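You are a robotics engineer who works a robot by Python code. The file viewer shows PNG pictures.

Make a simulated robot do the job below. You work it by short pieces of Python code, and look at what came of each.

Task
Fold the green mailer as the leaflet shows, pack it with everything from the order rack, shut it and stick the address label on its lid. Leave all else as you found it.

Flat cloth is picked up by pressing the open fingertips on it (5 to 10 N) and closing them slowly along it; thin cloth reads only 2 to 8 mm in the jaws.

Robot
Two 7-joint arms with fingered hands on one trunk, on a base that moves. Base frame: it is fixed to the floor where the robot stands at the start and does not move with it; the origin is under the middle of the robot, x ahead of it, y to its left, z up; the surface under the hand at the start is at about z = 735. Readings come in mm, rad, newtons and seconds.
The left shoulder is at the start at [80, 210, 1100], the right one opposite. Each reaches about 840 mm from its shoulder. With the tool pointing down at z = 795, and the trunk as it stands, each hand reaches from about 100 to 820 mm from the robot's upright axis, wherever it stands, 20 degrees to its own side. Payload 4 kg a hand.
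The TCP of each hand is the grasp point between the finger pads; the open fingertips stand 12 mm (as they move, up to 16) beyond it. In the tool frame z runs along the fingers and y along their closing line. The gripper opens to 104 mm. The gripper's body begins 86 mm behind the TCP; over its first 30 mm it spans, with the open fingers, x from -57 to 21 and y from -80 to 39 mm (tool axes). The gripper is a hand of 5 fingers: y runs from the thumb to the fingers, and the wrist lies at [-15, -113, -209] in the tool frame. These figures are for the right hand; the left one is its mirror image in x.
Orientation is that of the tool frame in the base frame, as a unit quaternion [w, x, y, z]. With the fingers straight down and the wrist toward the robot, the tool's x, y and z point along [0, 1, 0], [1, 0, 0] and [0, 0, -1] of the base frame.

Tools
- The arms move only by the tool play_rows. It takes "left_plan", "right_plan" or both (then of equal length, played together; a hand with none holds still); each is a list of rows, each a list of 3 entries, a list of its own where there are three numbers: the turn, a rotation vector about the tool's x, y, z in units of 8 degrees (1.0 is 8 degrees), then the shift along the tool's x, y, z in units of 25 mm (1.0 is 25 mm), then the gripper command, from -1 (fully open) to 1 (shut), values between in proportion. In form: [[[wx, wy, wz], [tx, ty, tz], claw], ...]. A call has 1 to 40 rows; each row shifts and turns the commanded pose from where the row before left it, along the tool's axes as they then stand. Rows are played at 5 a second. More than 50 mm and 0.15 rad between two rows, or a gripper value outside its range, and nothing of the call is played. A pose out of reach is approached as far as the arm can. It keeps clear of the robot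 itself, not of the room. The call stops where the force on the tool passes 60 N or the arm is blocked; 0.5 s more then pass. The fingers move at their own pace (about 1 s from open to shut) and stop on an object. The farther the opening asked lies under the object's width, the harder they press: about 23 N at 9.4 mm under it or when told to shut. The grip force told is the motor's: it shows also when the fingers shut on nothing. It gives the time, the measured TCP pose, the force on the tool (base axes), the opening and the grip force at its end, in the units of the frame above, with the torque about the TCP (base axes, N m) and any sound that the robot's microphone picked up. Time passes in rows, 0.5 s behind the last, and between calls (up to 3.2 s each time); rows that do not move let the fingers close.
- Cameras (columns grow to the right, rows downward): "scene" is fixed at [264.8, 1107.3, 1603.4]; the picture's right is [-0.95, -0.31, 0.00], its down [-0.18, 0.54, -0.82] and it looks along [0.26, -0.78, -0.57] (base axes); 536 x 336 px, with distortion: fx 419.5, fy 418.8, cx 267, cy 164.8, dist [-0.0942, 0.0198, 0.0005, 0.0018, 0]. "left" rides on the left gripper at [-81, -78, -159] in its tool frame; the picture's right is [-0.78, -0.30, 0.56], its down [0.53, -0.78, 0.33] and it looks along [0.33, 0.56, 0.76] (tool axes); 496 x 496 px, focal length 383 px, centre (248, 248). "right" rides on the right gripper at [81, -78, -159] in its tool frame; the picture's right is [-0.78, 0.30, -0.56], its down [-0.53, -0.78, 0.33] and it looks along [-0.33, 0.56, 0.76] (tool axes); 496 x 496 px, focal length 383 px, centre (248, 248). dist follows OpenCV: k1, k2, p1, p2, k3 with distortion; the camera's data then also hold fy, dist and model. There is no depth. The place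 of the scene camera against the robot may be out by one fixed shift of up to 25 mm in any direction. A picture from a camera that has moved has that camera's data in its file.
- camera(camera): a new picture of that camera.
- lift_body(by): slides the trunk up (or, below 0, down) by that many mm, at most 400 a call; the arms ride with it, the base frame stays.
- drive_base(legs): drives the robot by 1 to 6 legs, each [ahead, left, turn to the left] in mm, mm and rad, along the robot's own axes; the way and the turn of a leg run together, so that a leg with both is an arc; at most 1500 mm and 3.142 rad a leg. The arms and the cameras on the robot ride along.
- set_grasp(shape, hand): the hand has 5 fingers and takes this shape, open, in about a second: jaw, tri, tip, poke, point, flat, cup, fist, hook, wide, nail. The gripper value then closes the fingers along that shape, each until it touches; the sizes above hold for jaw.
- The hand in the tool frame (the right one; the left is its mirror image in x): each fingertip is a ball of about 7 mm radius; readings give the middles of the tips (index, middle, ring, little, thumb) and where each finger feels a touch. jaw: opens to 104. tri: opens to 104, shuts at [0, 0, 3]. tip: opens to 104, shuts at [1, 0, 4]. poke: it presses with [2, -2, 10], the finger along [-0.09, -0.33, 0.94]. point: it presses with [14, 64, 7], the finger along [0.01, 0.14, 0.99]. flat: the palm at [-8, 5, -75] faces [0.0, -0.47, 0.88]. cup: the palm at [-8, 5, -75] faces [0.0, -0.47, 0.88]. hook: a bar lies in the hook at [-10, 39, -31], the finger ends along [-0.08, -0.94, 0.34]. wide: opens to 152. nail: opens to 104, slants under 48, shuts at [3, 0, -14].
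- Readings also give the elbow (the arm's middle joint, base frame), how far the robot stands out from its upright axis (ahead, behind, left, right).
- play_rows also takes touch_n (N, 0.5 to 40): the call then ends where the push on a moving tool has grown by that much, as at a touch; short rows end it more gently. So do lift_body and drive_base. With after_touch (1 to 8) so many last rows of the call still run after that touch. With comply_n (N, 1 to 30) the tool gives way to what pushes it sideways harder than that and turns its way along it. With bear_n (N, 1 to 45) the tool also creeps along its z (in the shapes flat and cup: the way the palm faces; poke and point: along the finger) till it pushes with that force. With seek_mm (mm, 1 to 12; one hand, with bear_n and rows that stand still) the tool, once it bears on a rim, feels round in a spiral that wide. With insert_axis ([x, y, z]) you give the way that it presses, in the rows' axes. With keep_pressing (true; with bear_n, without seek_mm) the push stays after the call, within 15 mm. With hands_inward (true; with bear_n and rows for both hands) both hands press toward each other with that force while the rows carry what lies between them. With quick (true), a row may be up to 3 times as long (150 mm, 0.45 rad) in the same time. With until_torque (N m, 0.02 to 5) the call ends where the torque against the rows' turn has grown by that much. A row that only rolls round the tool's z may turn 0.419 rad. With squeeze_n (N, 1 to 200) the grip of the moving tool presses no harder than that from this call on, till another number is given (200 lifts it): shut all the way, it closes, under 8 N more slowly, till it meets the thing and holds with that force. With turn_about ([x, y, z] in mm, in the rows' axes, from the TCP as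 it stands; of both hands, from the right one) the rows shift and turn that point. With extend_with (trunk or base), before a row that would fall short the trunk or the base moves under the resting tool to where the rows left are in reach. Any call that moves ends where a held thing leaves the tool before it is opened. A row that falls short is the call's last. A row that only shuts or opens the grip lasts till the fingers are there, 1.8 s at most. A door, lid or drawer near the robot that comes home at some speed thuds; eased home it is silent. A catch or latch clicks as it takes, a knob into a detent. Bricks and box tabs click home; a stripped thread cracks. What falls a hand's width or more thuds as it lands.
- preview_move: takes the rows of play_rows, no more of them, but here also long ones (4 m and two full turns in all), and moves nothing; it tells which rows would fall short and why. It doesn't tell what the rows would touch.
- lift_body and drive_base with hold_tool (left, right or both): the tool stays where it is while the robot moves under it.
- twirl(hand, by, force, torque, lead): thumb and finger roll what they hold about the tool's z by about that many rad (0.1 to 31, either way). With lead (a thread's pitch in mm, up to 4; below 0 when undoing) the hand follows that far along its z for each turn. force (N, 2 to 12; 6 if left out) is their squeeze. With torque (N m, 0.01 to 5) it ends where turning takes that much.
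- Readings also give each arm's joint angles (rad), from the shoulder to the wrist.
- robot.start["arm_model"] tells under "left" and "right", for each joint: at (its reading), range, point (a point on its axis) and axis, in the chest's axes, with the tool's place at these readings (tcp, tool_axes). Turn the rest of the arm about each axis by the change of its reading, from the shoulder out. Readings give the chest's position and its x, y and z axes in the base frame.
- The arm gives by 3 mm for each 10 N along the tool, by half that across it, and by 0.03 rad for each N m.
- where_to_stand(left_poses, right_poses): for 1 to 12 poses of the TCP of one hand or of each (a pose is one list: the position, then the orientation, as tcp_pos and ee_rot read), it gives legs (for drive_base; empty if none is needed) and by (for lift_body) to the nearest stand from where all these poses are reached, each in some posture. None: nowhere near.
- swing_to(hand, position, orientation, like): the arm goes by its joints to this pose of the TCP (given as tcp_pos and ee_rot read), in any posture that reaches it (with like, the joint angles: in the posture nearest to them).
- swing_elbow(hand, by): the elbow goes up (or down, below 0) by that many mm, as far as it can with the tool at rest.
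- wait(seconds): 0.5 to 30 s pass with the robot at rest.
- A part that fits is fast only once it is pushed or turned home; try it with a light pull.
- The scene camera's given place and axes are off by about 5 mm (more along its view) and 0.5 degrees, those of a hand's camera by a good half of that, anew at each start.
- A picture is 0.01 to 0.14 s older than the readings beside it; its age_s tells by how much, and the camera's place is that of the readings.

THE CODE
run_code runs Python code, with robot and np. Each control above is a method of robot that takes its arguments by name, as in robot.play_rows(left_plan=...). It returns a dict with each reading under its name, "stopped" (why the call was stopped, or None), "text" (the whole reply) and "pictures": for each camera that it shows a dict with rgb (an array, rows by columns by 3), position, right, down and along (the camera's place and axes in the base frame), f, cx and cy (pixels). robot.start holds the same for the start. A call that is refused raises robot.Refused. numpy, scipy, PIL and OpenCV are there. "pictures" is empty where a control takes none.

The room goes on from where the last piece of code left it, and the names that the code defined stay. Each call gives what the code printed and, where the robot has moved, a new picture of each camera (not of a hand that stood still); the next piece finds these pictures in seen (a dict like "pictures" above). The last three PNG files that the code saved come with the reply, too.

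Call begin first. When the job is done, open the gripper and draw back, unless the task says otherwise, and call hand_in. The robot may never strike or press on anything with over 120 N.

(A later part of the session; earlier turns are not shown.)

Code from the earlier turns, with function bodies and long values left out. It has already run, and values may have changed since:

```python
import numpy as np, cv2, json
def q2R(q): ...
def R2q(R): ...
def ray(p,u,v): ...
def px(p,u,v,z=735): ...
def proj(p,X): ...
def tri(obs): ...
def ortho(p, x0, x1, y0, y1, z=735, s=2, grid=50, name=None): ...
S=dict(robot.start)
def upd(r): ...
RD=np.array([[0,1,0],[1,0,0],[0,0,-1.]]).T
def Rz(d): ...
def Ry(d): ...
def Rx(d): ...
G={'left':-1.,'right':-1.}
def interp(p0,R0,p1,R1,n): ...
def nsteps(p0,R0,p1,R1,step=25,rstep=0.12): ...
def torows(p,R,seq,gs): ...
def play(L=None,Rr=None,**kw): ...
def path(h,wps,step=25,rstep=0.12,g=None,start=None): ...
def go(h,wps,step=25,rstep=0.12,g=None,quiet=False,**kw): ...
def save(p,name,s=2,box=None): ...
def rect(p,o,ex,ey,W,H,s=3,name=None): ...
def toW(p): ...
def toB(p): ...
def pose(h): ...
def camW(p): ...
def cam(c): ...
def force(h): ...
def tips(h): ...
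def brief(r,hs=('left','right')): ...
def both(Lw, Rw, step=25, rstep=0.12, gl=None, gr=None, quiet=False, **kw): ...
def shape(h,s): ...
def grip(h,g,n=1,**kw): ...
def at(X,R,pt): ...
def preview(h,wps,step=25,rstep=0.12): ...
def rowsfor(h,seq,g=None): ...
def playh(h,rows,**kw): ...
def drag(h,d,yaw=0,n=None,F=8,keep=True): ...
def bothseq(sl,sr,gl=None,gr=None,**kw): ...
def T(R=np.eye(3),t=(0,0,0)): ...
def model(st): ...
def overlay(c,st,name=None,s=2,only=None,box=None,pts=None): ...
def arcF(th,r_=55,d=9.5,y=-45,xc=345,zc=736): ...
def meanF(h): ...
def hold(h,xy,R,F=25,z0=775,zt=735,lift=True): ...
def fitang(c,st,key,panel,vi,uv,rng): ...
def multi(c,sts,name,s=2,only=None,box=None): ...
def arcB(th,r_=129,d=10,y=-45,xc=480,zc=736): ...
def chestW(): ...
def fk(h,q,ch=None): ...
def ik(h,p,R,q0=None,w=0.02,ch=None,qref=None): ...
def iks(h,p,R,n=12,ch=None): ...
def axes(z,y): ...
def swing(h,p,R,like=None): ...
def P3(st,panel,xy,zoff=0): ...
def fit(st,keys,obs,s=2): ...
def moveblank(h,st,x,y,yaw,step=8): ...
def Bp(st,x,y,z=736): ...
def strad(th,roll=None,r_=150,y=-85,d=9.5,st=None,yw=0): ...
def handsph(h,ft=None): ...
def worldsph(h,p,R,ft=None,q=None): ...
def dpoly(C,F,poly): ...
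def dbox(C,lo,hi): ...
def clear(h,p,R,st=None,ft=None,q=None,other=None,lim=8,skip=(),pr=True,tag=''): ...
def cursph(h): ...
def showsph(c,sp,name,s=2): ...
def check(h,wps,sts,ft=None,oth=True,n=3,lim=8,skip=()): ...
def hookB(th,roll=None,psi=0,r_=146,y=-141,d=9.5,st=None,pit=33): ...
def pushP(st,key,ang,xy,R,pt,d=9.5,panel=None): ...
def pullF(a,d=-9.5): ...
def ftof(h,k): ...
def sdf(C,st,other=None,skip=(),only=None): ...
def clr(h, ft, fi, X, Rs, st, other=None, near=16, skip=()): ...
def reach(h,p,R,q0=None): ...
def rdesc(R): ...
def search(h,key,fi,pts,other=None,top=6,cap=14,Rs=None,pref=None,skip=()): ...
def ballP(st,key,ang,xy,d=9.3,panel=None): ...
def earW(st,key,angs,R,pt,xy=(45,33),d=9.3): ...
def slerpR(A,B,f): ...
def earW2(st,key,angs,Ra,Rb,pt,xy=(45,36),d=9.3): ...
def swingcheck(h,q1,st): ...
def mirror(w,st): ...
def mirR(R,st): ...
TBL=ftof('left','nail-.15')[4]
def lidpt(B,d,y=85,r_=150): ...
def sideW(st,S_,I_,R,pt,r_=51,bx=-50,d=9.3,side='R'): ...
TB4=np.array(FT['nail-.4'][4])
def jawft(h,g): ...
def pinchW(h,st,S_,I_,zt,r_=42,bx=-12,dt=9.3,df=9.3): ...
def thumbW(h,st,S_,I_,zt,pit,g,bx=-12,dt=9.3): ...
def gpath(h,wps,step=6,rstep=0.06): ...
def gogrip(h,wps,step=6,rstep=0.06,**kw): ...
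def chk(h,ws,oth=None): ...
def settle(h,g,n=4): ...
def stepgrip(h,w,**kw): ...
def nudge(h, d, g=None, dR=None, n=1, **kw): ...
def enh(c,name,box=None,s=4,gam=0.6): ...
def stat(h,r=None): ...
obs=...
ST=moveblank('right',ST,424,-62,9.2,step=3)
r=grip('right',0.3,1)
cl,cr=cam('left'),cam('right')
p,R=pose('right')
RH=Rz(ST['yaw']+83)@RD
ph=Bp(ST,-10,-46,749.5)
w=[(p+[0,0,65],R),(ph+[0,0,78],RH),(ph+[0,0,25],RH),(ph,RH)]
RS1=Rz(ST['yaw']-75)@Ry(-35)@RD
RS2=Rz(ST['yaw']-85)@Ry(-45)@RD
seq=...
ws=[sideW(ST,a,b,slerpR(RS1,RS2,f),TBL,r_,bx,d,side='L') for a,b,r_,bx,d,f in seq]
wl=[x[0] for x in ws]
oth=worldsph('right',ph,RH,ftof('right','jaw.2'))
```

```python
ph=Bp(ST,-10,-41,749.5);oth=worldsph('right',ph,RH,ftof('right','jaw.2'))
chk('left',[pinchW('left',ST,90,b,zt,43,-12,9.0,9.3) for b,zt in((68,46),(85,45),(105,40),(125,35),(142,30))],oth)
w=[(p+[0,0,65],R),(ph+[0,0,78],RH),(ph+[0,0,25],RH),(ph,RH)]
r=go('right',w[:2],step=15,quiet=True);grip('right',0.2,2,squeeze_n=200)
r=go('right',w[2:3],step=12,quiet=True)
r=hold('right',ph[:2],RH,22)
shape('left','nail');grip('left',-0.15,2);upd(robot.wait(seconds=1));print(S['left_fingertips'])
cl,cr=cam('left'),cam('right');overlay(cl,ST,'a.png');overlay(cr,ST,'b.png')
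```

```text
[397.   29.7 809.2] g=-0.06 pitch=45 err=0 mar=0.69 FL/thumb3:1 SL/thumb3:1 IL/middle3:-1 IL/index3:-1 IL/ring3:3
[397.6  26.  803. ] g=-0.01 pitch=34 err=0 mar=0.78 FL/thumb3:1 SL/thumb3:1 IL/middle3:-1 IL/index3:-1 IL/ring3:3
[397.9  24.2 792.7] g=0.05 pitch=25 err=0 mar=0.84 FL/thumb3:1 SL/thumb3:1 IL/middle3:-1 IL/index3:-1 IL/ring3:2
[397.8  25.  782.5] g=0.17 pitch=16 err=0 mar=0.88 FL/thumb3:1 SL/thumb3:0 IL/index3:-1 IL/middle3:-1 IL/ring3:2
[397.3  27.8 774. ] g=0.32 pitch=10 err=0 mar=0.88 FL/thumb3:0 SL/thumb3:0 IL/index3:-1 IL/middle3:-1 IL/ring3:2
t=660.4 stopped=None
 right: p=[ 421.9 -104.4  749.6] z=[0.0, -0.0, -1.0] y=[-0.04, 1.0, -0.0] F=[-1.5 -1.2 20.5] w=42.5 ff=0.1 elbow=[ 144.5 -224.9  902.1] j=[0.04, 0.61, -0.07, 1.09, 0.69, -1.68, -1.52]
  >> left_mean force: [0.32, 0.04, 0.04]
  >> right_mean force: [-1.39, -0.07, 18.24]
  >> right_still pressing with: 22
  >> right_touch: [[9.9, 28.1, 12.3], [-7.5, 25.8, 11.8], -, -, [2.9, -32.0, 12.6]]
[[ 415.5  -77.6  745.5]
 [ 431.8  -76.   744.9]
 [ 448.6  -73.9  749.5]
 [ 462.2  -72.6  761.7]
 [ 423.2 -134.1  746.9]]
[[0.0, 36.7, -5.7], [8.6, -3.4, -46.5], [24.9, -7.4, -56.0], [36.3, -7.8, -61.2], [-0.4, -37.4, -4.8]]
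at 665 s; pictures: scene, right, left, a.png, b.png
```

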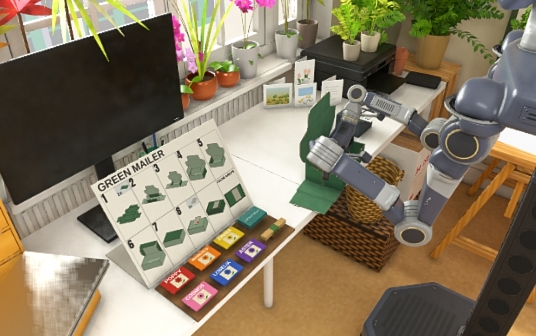

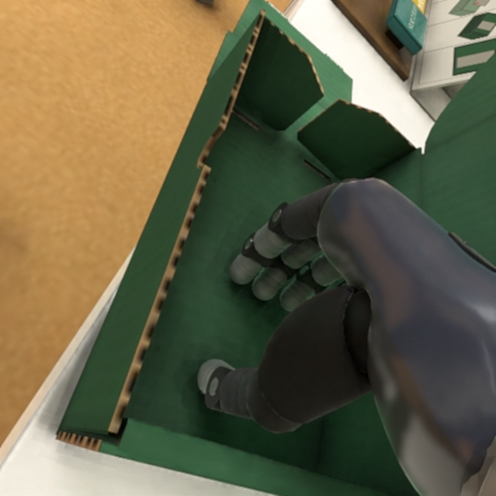

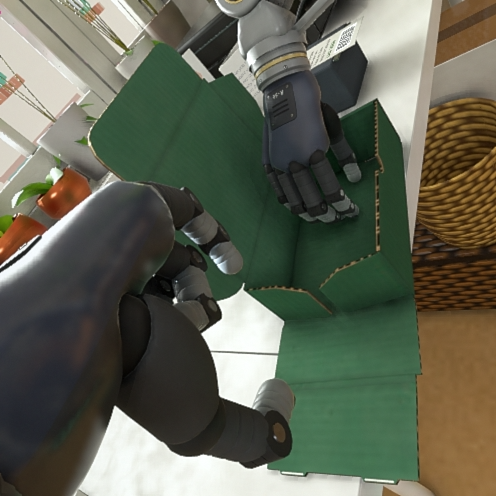

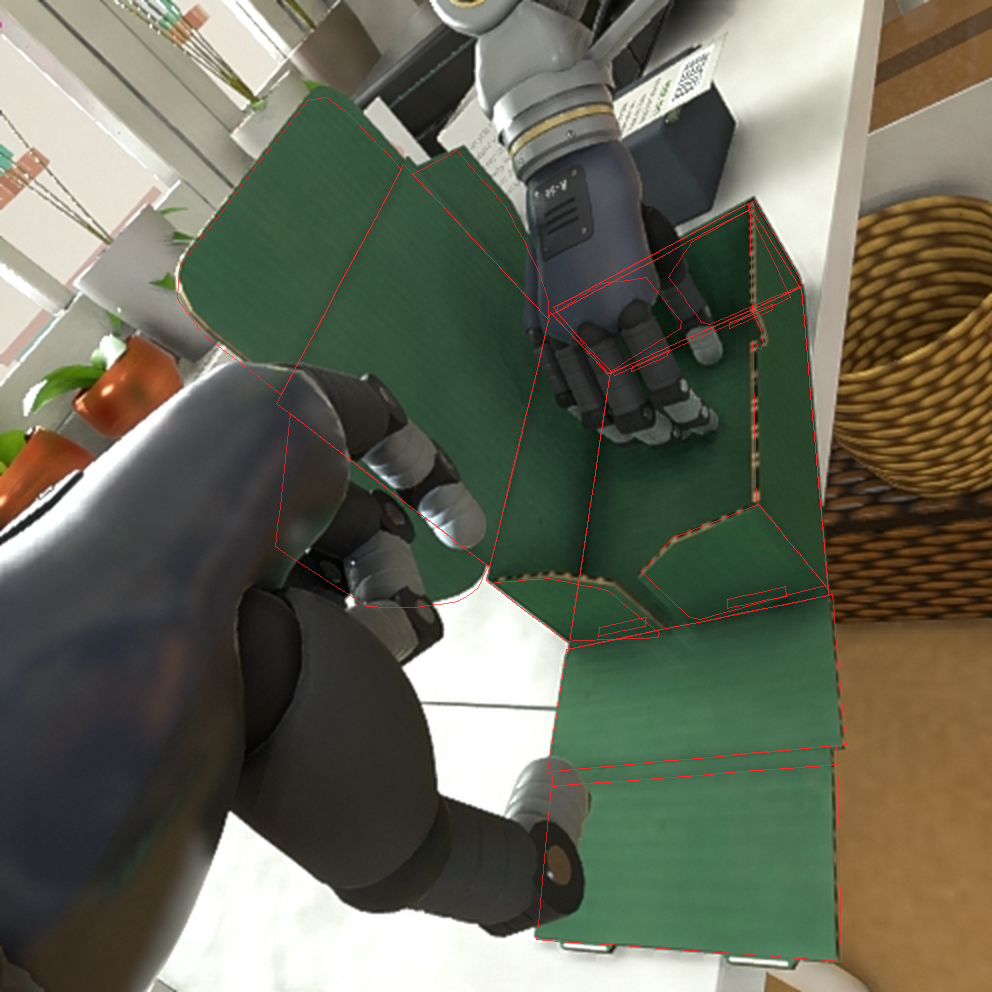

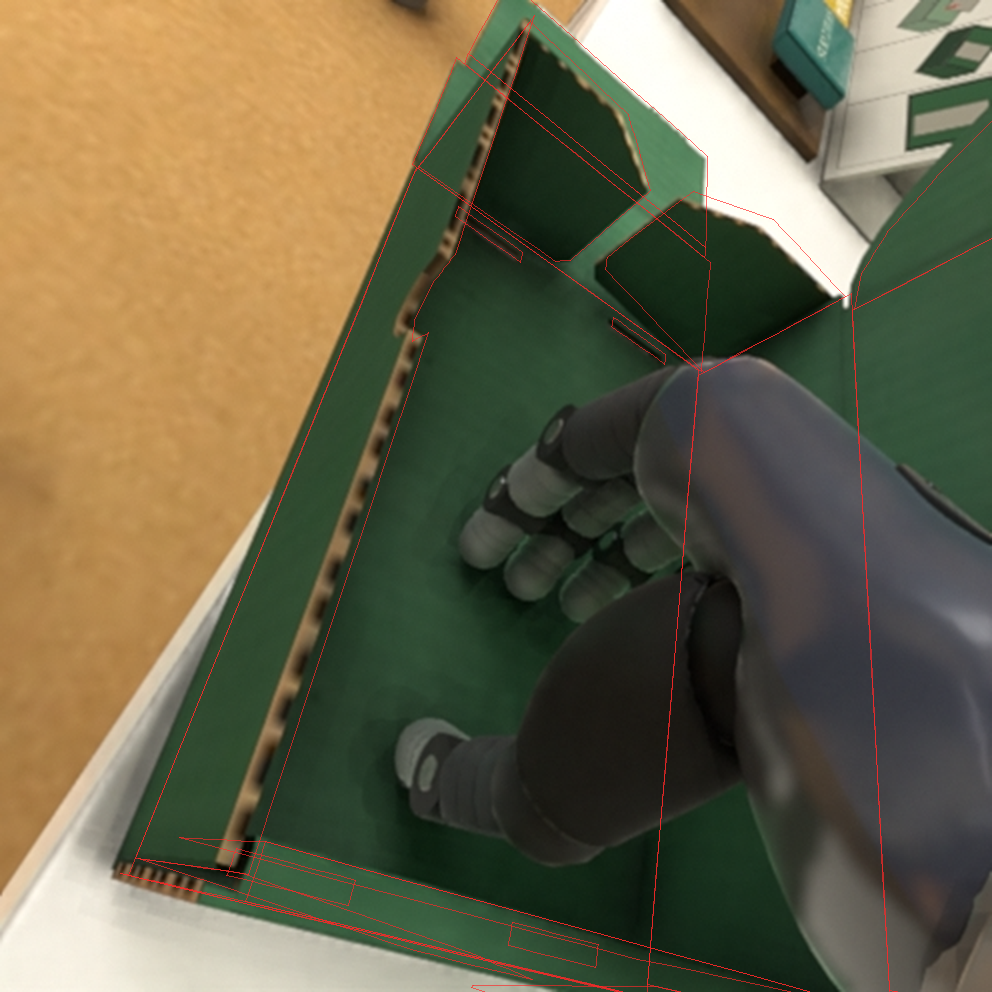

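```python
ST.update(F=90)
r=go('left',[(wl[0][0]+[0,0,40],wl[0][1])]+wl[:2],step=15,quiet=True)
r=go('left',wl[2:3],step=6,touch_n=4)
if not r['stopped']:
    r=go('left',wl[3:8],step=8);print(meanF('left'))
    overlay(cam('left'),ws[7][1],'a.png',1.5);overlay(cam('right'),ws[7][1],'b.png',1.5)
```

```text
t=669.3 stopped=None
 left: p=[350.8 127.5 738.6] z=[0.23, -0.52, -0.82] y=[0.34, -0.75, 0.57] F=[-0.1 -0.1  1. ] w=60.0 ff=0.1 elbow=[  6.5 194.  863.3] j=[0.0, 0.12, 0.46, 1.34, 1.2, -1.56, -1.69]
  >> right_still pressing with: 22
  >> right_touch: [[9.7, 28.7, 11.8], -, -, -, [2.9, -32.9, 11.8]]
t=674.4 stopped=None
 left: p=[378.5  56.  863. ] z=[0.22, -0.57, -0.79] y=[0.28, -0.74, 0.61] F=[-0.3  0.8 -0.1] w=60.2 ff=0.1 elbow=[ 36.6 190.5 864.3] j=[-0.11, 0.23, 0.36, 1.61, 1.21, -1.53, -1.3]
  >> left_touch: [-, -, -, -, [-2.1, -31.7, -3.1]]
  >> right_still pressing with: 22
  >> right_touch: [[9.3, 28.6, 12.3], [-6.7, 27.0, 12.0], -, -, [3.0, -32.6, 11.8]]
[-0.3  0.6 -0.6]
at 675 s; pictures: scene, left, a.png, b.png
```

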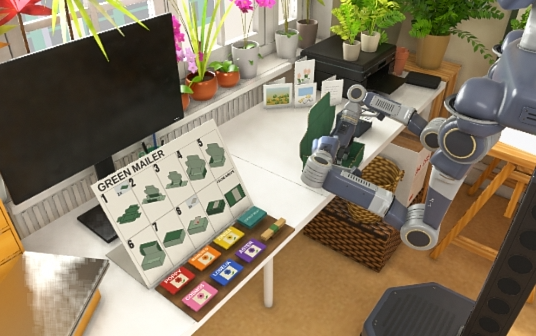

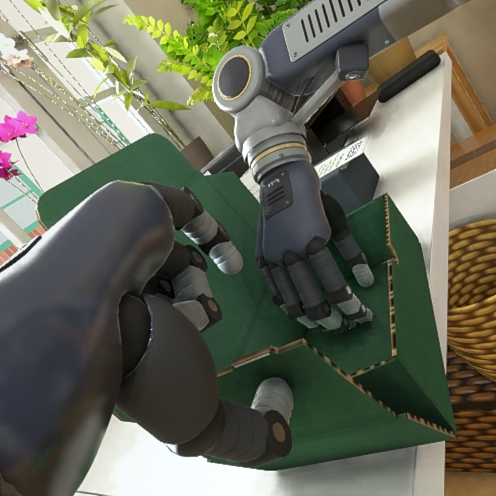

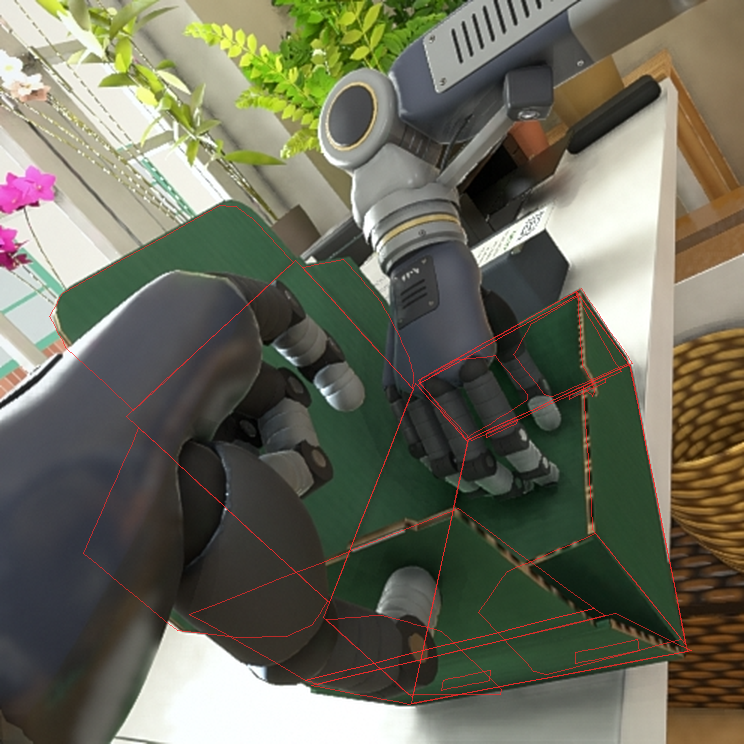

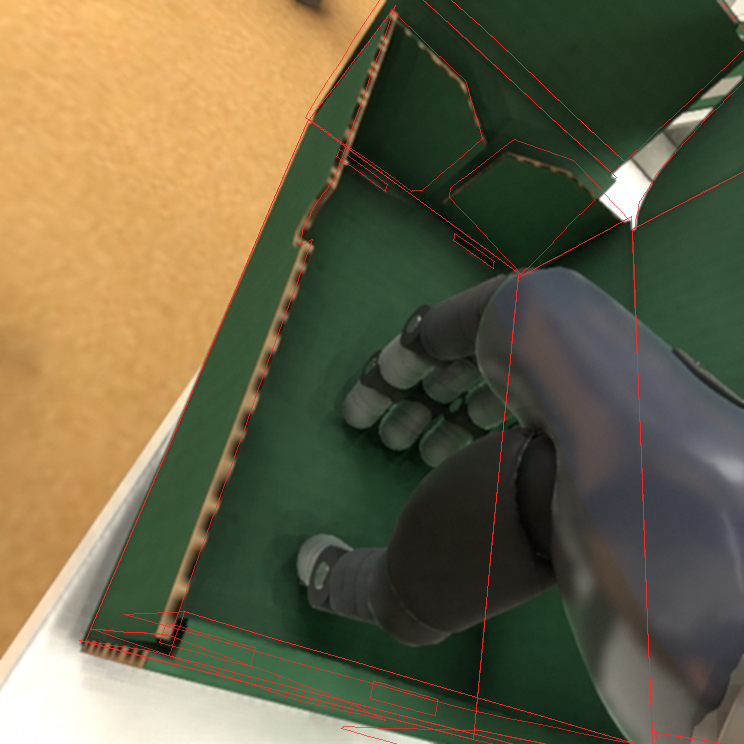

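```python
r=go('left',wl[8:10],step=7,quiet=True);print(meanF('left'))
overlay(cam('right'),ws[9][1],'c.png',1.5)
r=go('left',wl[10:12],step=6);print(meanF('left'))
overlay(cam('left'),ws[11][1],'a.png',1.5);overlay(cam('right'),ws[11][1],'b.png',1.5)
R3=Rz(ST['yaw']-80)@Ry(-50)@RD;TB4L=TB4*[-1,1,1]
ws2=[sideW(ST,90,b,R3,TB4L,44,-18,side='L') for b in(50,65,80,92,102)]
check('left',[x[0] for x in ws2],[x[1] for x in ws2],ft=ftof('left','nail-.4'),n=1,lim=14)
```

```text
[-0.2  0.6  0.3]
t=680.7 stopped=None
 left: p=[403.2 -23.9 864.7] z=[0.17, -0.68, -0.71] y=[0.17, -0.69, 0.71] F=[-0.1  1.9  1.8] w=60.4 ff=0.0 elbow=[ 68.4 180.6 872.1] j=[-0.23, 0.34, 0.29, 1.38, 1.3, -1.41, -1.4]
  >> left_touch: [-, -, -, -, [4.7, -35.8, 4.1]]
  >> right_still pressing with: 22
  >> right_touch: [[9.2, 29.2, 10.9], -, -, -, [2.7, -30.1, 11.8]]
[0.1 1.1 1.1]
0 [402.  -14.4 877.4] err 0 mar 0.73 IL/thumb3:0
1 [403.5 -23.4 868.6] err 0 mar 0.79 IL/thumb3:0 IL/thumb2:12
2 [404.5 -29.8 857.8] err 0 mar 0.83 IL/thumb3:0 IL/thumb2:8
3 [405.  -32.9 848.3] err 0 mar 0.85 IL/thumb3:0 IL/thumb2:5
4 [405.2 -33.9 840. ] err 0 mar 0.86 bL/thumb2:14 IL/thumb3:0 IL/thumb2:2 otherhand/index3:13
at 682 s; pictures: scene, left, c.png, a.png, b.png
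```

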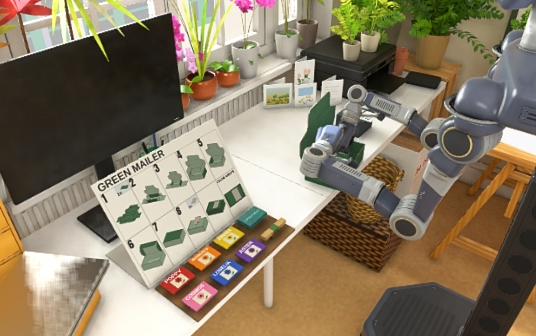

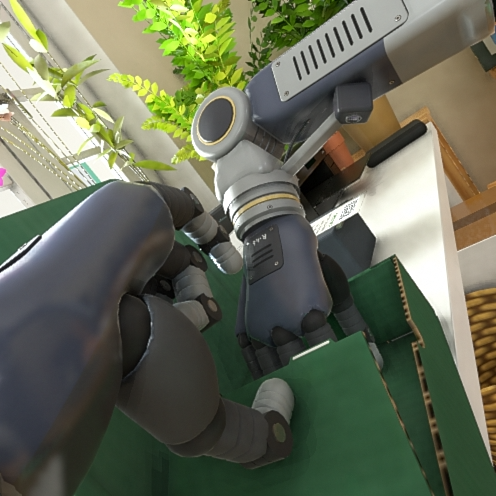

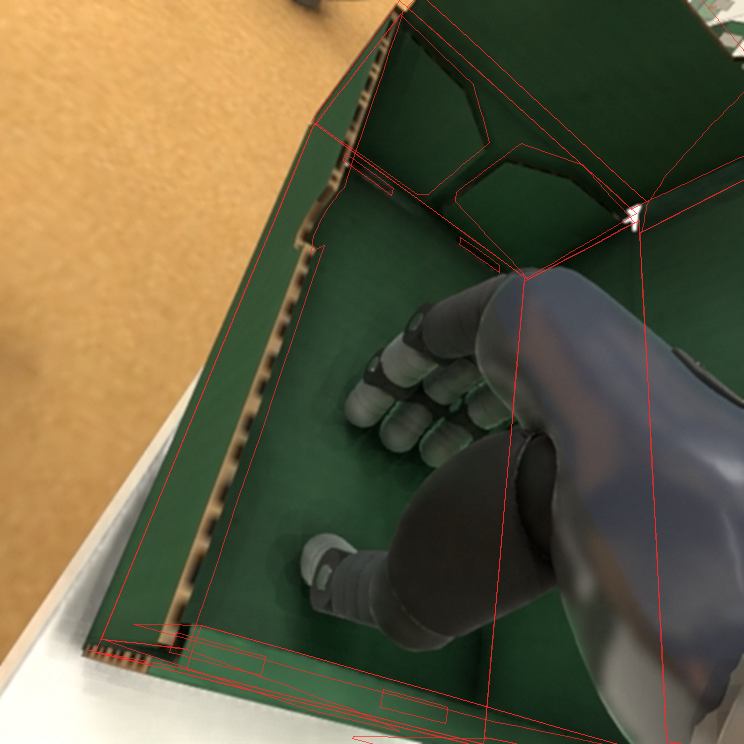

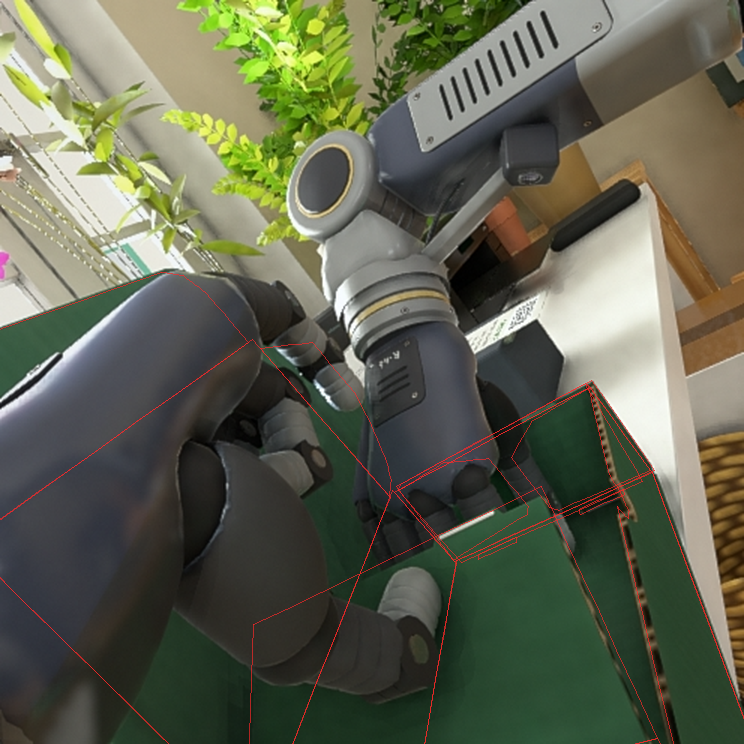

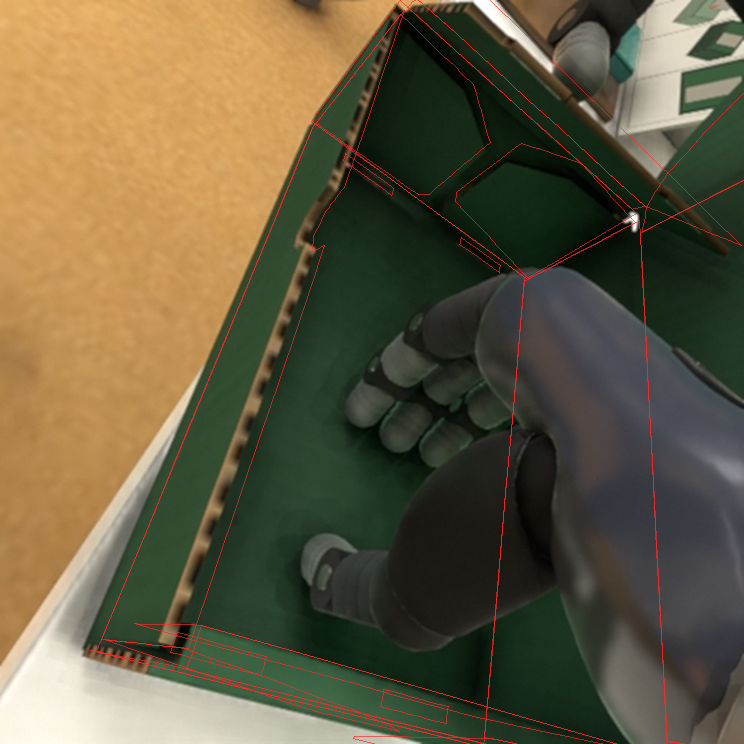

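```python
r=go('left',[ws2[0][0]],g=-0.4,step=3,quiet=True);grip('left',-0.4,2)
r=go('left',[x[0] for x in ws2[1:]],step=5);print(meanF('left'))
overlay(cam('right'),ws2[-1][1],'c.png',1.5)
w=[sideW(ST,a,b,R3,TB4L,44,-18,side='L')[0] for a,b in((90,85),(88,70),(80,60),(70,50),(58,42),(50,35))]
r=go('left',w,step=8,quiet=True)
p,R=pose('left');r=go('left',[(p+[-5,25,20],R),([340,120,880],Rz(-65)@Ry(-30)@RD)],step=15)
cl,cr=cam('left'),cam('right');s_=dict(ST,SL=68,IL=67)
overlay(cl,s_,'a.png');overlay(cr,s_,'b.png')
```

```text
t=686.6 stopped=None
 left: p=[406.  -33.9 839.1] z=[0.25, -0.72, -0.65] y=[0.21, -0.61, 0.76] F=[-0.1 -0.3  2.5] w=72.1 ff=0.1 elbow=[ 43.  184.9 864.6] j=[-0.28, 0.25, 0.31, 1.34, 1.43, -1.26, -1.54]
  >> left_touch: [-, -, -, -, [-5.8, -49.2, 10.6]]
  >> right_still pressing with: 22
  >> right_touch: [[9.4, 29.9, 10.3], -, -, -, [3.0, -29.8, 10.7]]
[-0.1 -0.2  1.2]
t=693.4 stopped=None
 left: p=[340.  119.8 880.6] z=[0.21, -0.46, -0.86] y=[0.37, -0.78, 0.5] F=[ 0.4 -0.3 -0.2] w=72.0 ff=0.0 elbow=[ 29.1 201.8 861.9] j=[0.02, 0.18, 0.39, 1.83, 1.13, -1.72, -1.18]
  >> right_still pressing with: 22
  >> right_touch: [[9.3, 28.5, 10.9], -, -, -, [2.9, -30.3, 11.3]]
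at 693 s; pictures: scene, left, c.png, a.png, b.png
```

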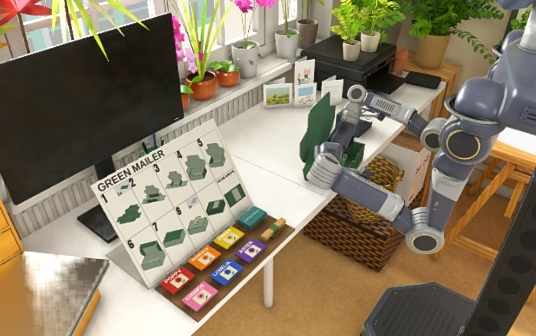

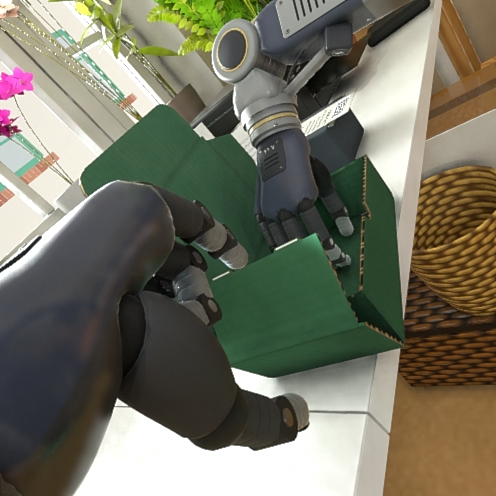

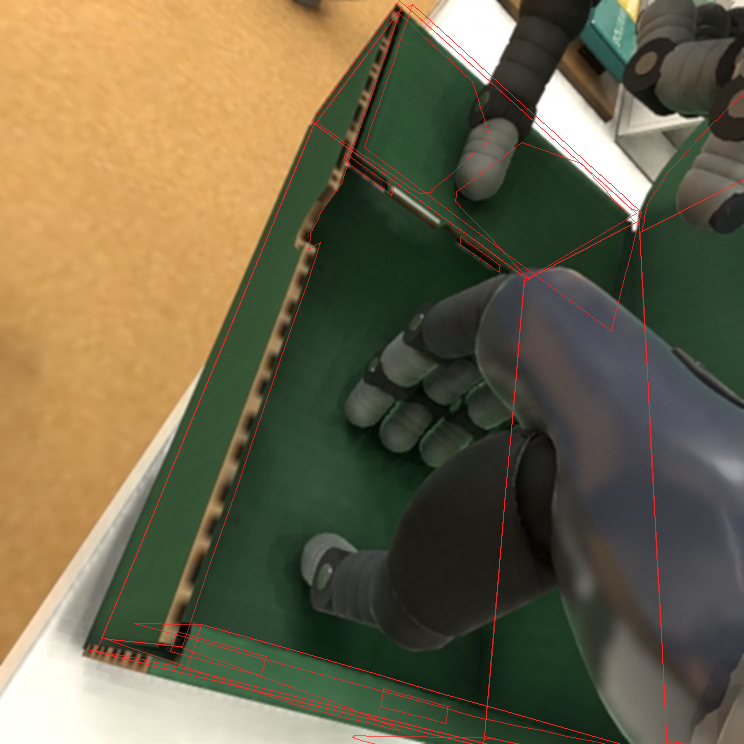

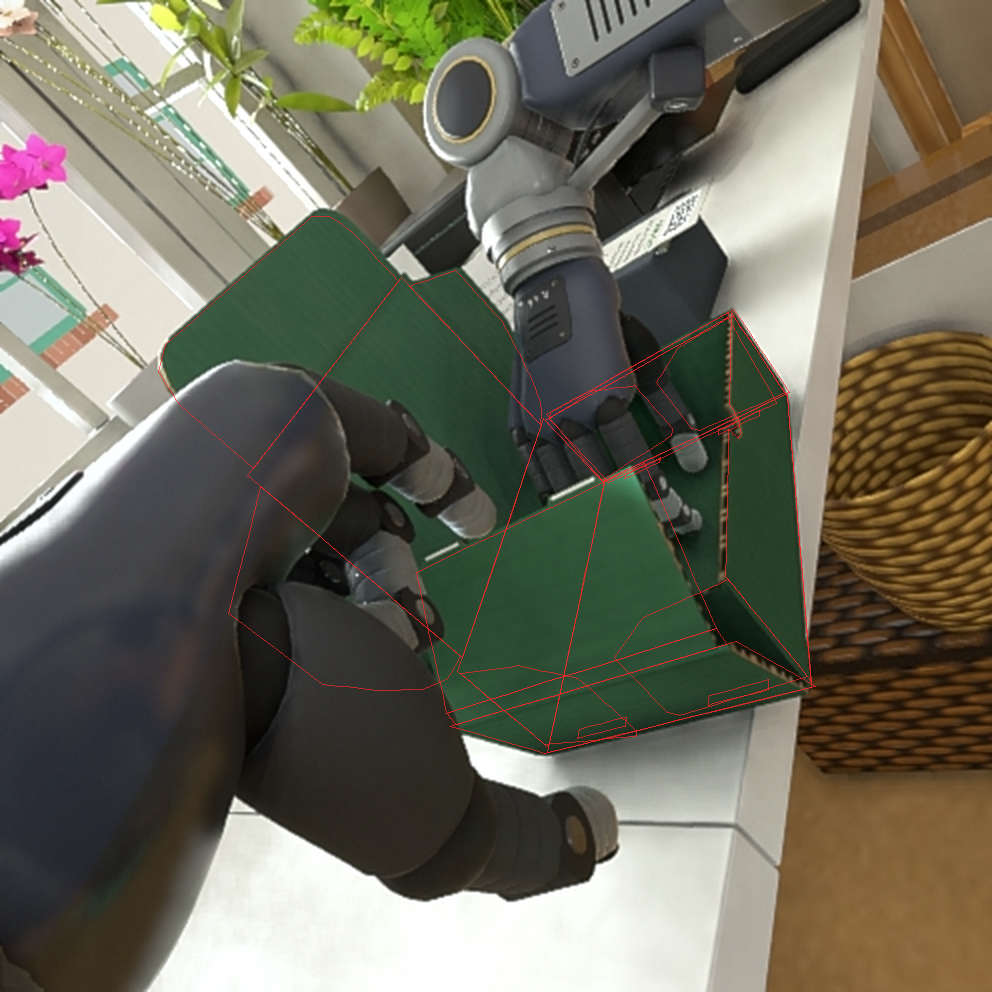

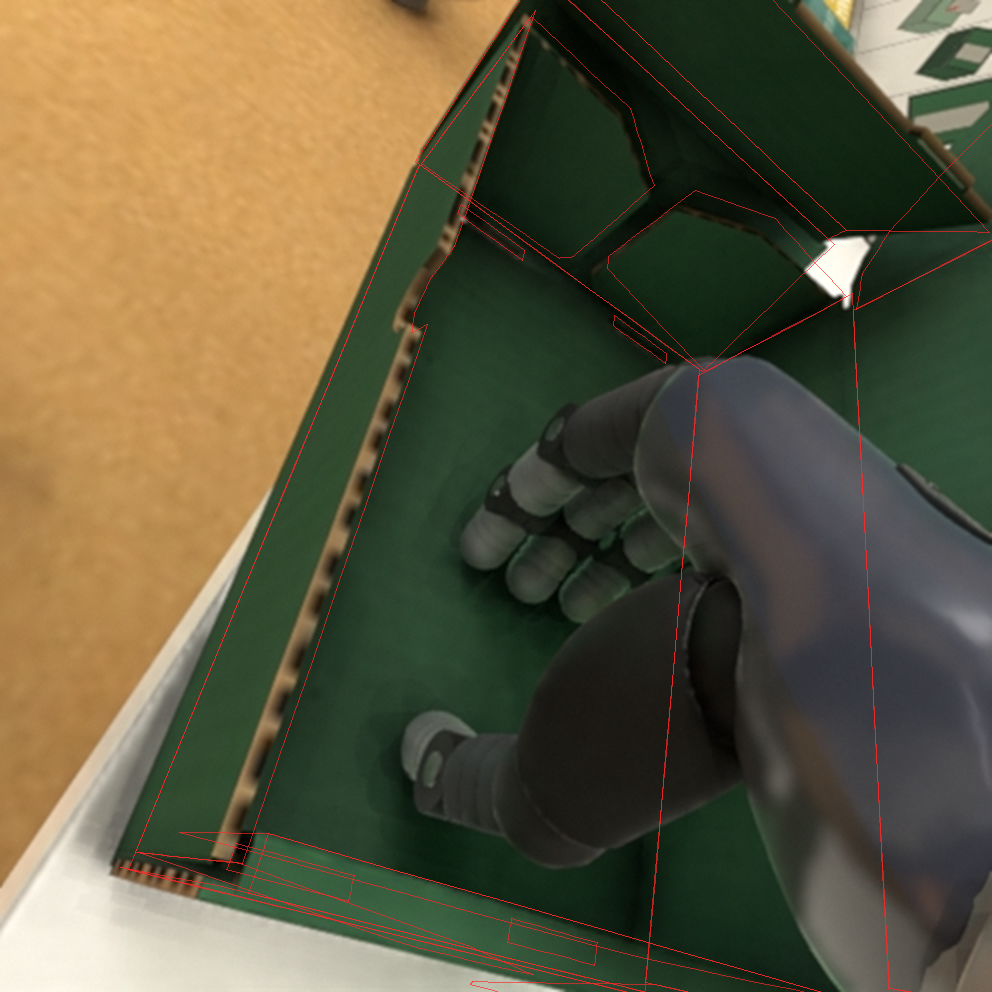

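```python
ST.update(SL=67,IL=67,x=423.5);S0,I0=67,67
shape('left','jaw');grip('left',-1,2)
wa=[thumbW('left',ST,S0,I0,85,44,-1,dt=45),thumbW('left',ST,S0,I0,58,47,-1,dt=22),thumbW('left',ST,S0,I0,48,46,-1,dt=11),thumbW('left',ST,80,I0,46,45,-0.75),thumbW('left',ST,90,I0,46,45,-0.45)]
check('left',[x[0][:2] for x in wa[:3]],ST,n=6,lim=10);chk('left',wa[2:])
r=gogrip('left',[x[0] for x in wa[:1]],step=15,rstep=0.1)
r=gogrip('left',[x[0] for x in wa[1:]],step=6);settle('left',G['left'])
ws=[pinchW('left',ST,90,b,zt,43,-12,9.0,9.3) for b,zt in((68,46),(85,45),(105,40),(125,35))]
for w_,s_ in ws:r=stepgrip('left',w_,squeeze_n=200)
overlay(cam('right'),ws[-1][1],'a.png');overlay(cam('left'),ws[-1][1],'b.png',1.5)
```

```text
0 [388.9  76.5 840.5] err 0 mar 0.63 clear
1 [393.6  47.5 826.7] err 0 mar 0.65 clear
2 [396.   32.9 821.1] err 0 mar 0.68 SL/thumb3:2 bL/thumb3:7 SL/thumb2:9 bL/thumb2:9
[396.   32.9 821.1] g=-1.00 pitch=46 err=0 mar=0.68 SL/thumb3:3 SL/thumb2:5 bL/thumb2:5 bL/thumb3:5
[397.2  25.1 819.6] g=-0.75 pitch=45 err=0 mar=0.70 SL/thumb3:1
[397.6  22.8 816.4] g=-0.45 pitch=45 err=0 mar=0.70 FL/thumb3:1 SL/thumb3:1 IL/middle3:6 IL/index3:6
t=697.9 stopped=None
 left: p=[388.6  75.8 839. ] z=[0.11, -0.68, -0.72] y=[0.11, -0.71, 0.69] F=[-0.8  0.1  0.6] w=95.9 ff=0.1 elbow=[ 88.1 192.1 876. ] j=[-0.02, 0.4, 0.4, 1.26, 1.26, -1.78, -1.55]
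  >> right_still pressing with: 22
  >> right_touch: [[9.3, 28.7, 11.2], -, -, -, [2.8, -30.0, 10.1]]
t=701.0 stopped=None
 left: p=[397.1  23.5 817.9] z=[0.12, -0.7, -0.71] y=[0.11, -0.7, 0.71] F=[-0.3  1.5 -1.4] w=93.9 ff=5.0 elbow=[ 81.2 184.7 876.8] j=[-0.13, 0.38, 0.38, 1.19, 1.29, -1.62, -1.61]
  >> left_touch: [-, -, -, -, [0.1, -42.2, 9.0]]
  >> right_still pressing with: 22
  >> right_touch: [[9.3, 29.2, 11.2], -, -, -, [4.0, -30.1, 10.9]]
g -0.06 w 52.8 ff 5.3 F [ 0.4  2.9 -0.3] touch [0, 1, 0, 0, 1] []
g -0.06 w 52.8 ff 1.0 F [-1.   2.   1.4] touch [0, 1, 0, 0, 1] []
g 0.05 w 49.0 ff 1.8 F [-1.9  3.7  3.8] touch [1, 1, 0, 0, 1] []
g 0.17 w 46.0 ff 4.6 F [1.9 2.8 2.1] touch [1, 1, 0, 0, 1] []
at 709 s; pictures: scene, left, a.png, b.png
```

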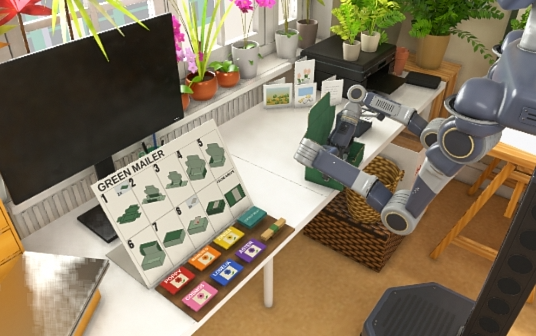

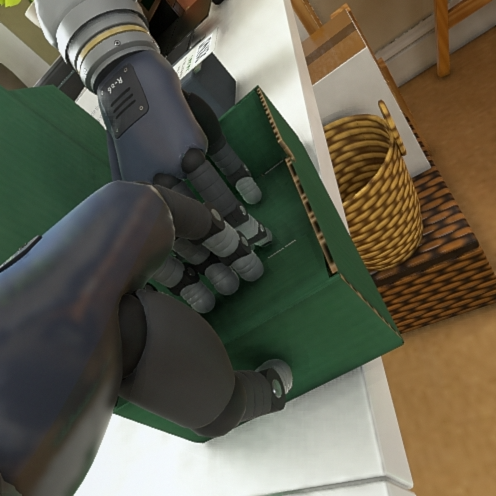

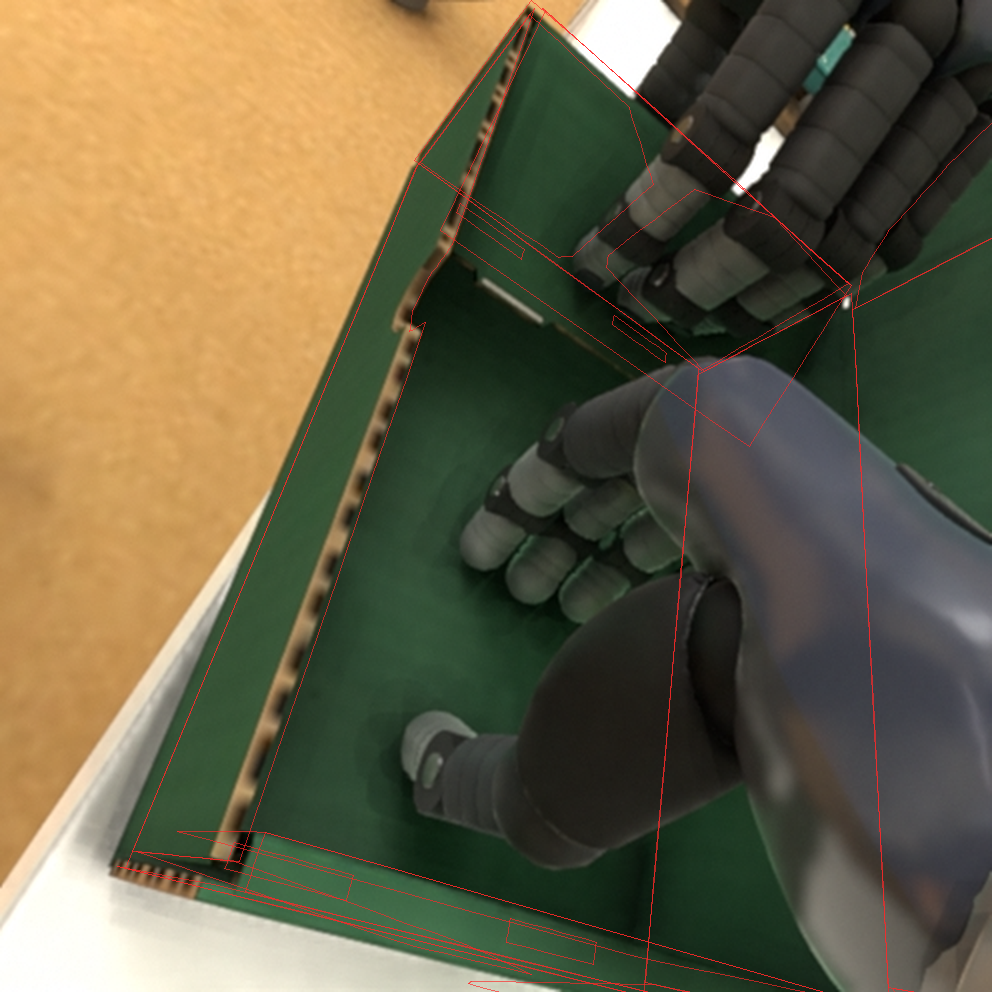

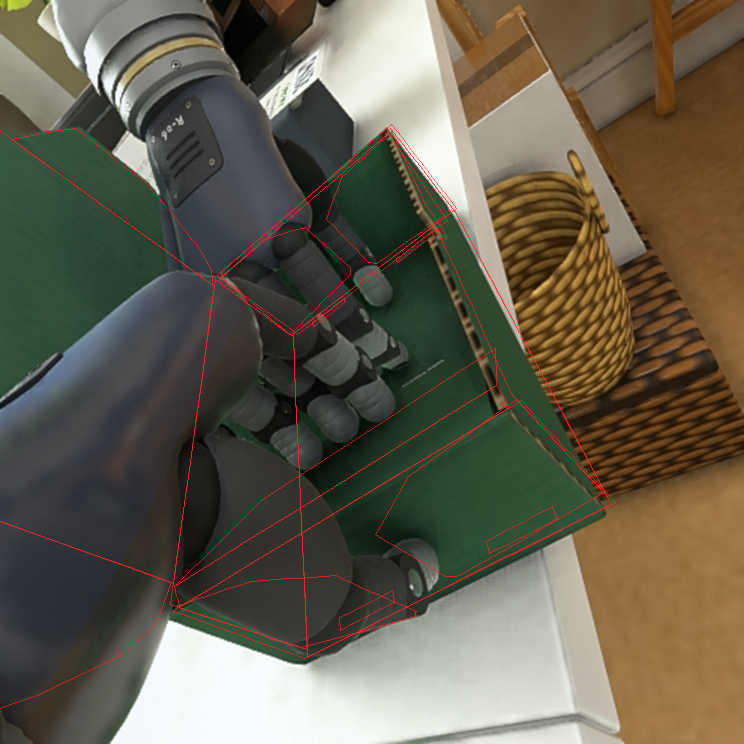

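```python
ST.update(y=-61)
ws=[pinchW('left',ST,90,b,zt,r_,-12,9.0,9.3) for b,zt,r_ in((140,28,47),(152,21,50),(160,17.5,52))]
chk('left',ws)
for w_,s_ in ws:r=stepgrip('left',w_);stat('left',r)
print(np.round(tips('left'),1))
cr=cam('right');enh(cr,'a.png',(190,0,450,260))
```

```text
[397.1  27.1 772.1] g=0.26 pitch=10 err=0 mar=0.89 FL/thumb3:0 SL/thumb3:0 IL/index3:-1 IL/middle3:-1 IL/ring3:2
[396.7  29.6 763.4] g=0.37 pitch=7 err=0 mar=0.89 FL/thumb3:0 SL/thumb3:0 IL/index3:-1 IL/middle3:-1 IL/ring3:2
[396.3  31.9 758.5] g=0.47 pitch=4 err=0 mar=0.88 FL/thumb3:0 SL/thumb3:0 IL/index3:-1 IL/middle3:-1 IL/ring3:1
g 0.26 w 38.0 ff 2.9 F [-1.1  4.4  4. ] touch [1, 1, 0, 0, 1] []
left p [397.3  26.5 771.6] w 38.0 ff 2.9 F [-1.1  4.4  4. ] []
g 0.37 w 33.4 ff 9.1 F [-1.5  7.4  4.1] touch [1, 0, 0, 0, 1] []
left p [395.6  30.6 762.6] w 33.4 ff 9.1 F [-1.5  7.4  4.1] []
g 0.47 w 30.9 ff 12.1 F [-1.6  7.9  3.8] touch [1, 1, 0, 0, 1] []
left p [397.4  33.1 758.9] w 30.9 ff 12.1 F [-1.6  7.9  3.8] []
[[395.6  12.3 757.3]
 [411.6  14.3 759. ]
 [427.5  16.8 760.3]
 [442.9  18.1 772.3]
 [394.2  49.3 755.7]]
at 712 s; pictures: scene, left, a.png
```

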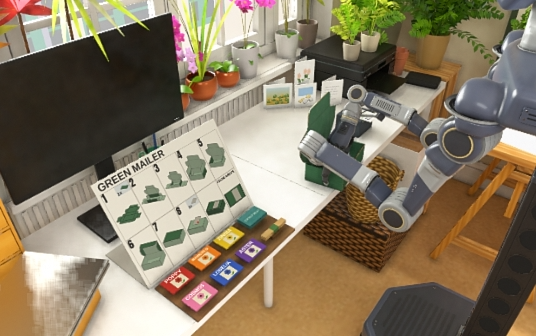

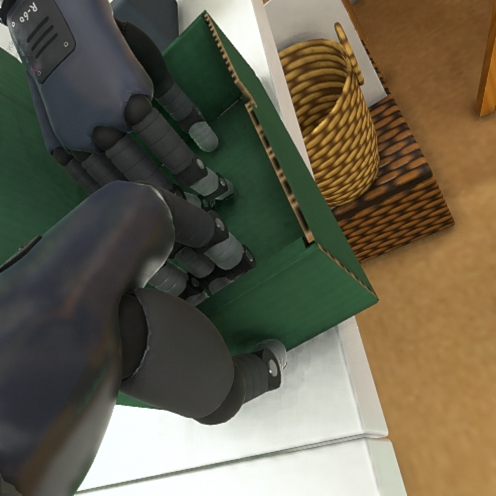

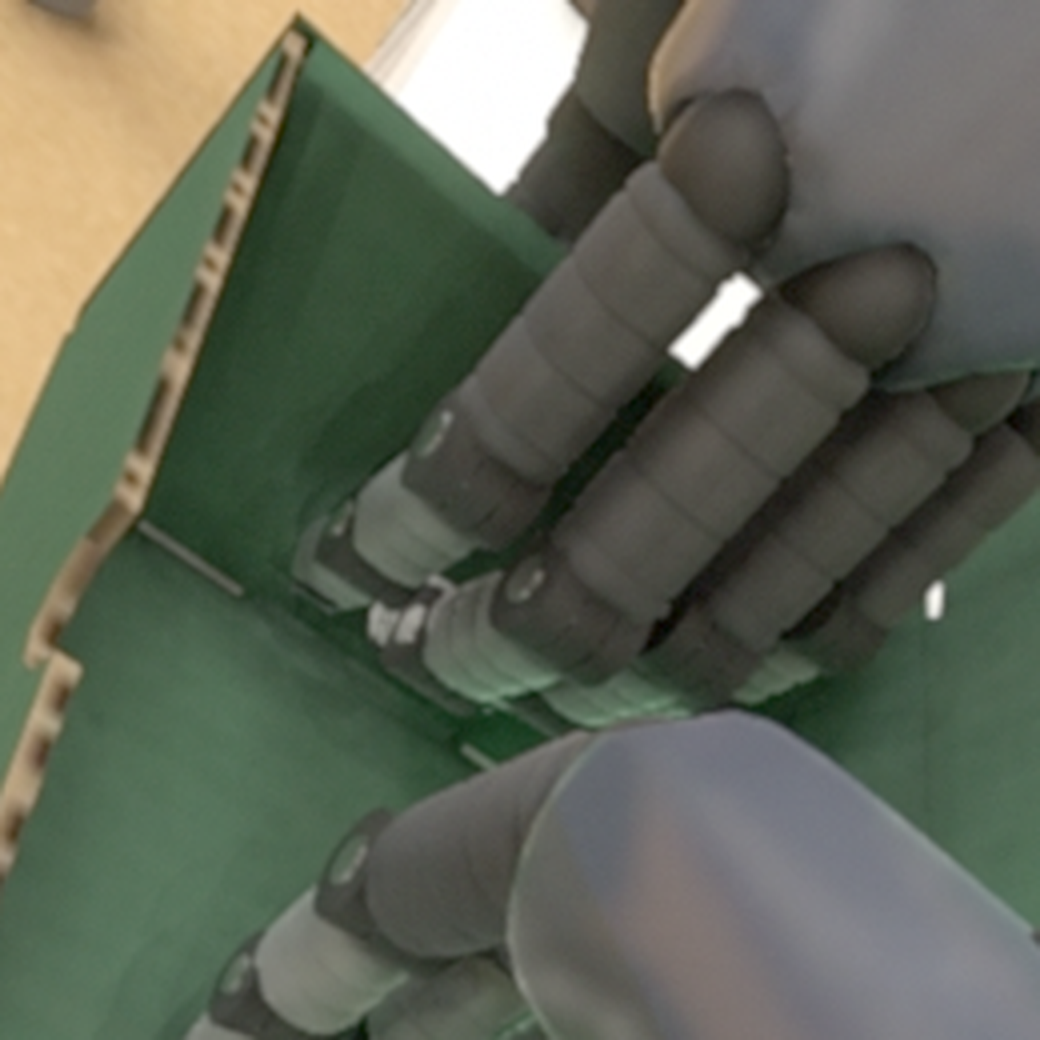

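```python
ex=Rz(ST['yaw'])@np.array([1.,0,0]);ey=Rz(ST['yaw'])@np.array([0,1.,0])
r=nudge('left',ey*2.5+[0,0,-6.0],dR=ex*6.5,n=5);print(np.round(tips('left'),1))
r=nudge('left',ey*1.5+[0,0,1.0],g=1.0,n=2)
for i in range(6):
    fy=force('left')@ey
    r=nudge('left',ey*float(np.clip((fy+5)*0.35,-1,2.5)),n=2)
print(np.round(tips('left'),1),S['left_touch'],force('right'))
cr=cam('right');enh(cr,'a.png',(190,0,450,260))
```

```text
left p [396.7  31.8 754.7] w 29.2 ff 5.5 F [-0.6  1.7  6.3] []
[[395.4  10.2 750.9]
 [411.1  11.  751.1]
 [426.4  17.2 754.8]
 [442.5  16.3 766. ]
 [393.7  50.8 753.7]]
left p [396.7  35.5 754.3] w 25.7 ff 22.8 F [-1.   3.   3.5] []
left p [397.6  37.2 753.9] w 25.2 ff 23.5 F [0.9 2.6 1.6] []
left p [396.1  38.4 754.8] w 21.3 ff 22.6 F [0.9 1.3 2. ] []
left p [394.8  41.4 753.5] w 16.1 ff 23.2 F [0.5 4.5 1.7] []
left p [395.9  43.6 752.7] w 13.8 ff 23.3 F [ 1.8  2.2 -0.1] []
left p [395.6  44.  753. ] w 13.5 ff 23.0 F [ 2.9 -1.9 -0.2] []
left p [395.   44.  753.4] w 13.2 ff 22.9 F [ 2.3 -5.2 -0.5] []
[[392.3  30.4 749.8]
 [406.8  31.8 750.7]
 [423.6  34.  753.3]
 [440.   37.6 766.1]
 [393.6  49.6 752.2]] [[-5.2, 9.0, 3.1], [9.9, 8.6, 2.6], [27.1, 8.8, -0.7], [43.3, 7.5, -12.1], [-0.1, -0.4, -0.1]] [-0.9 -0.3 22.2]
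at 719 s; pictures: scene, left, a.png
```

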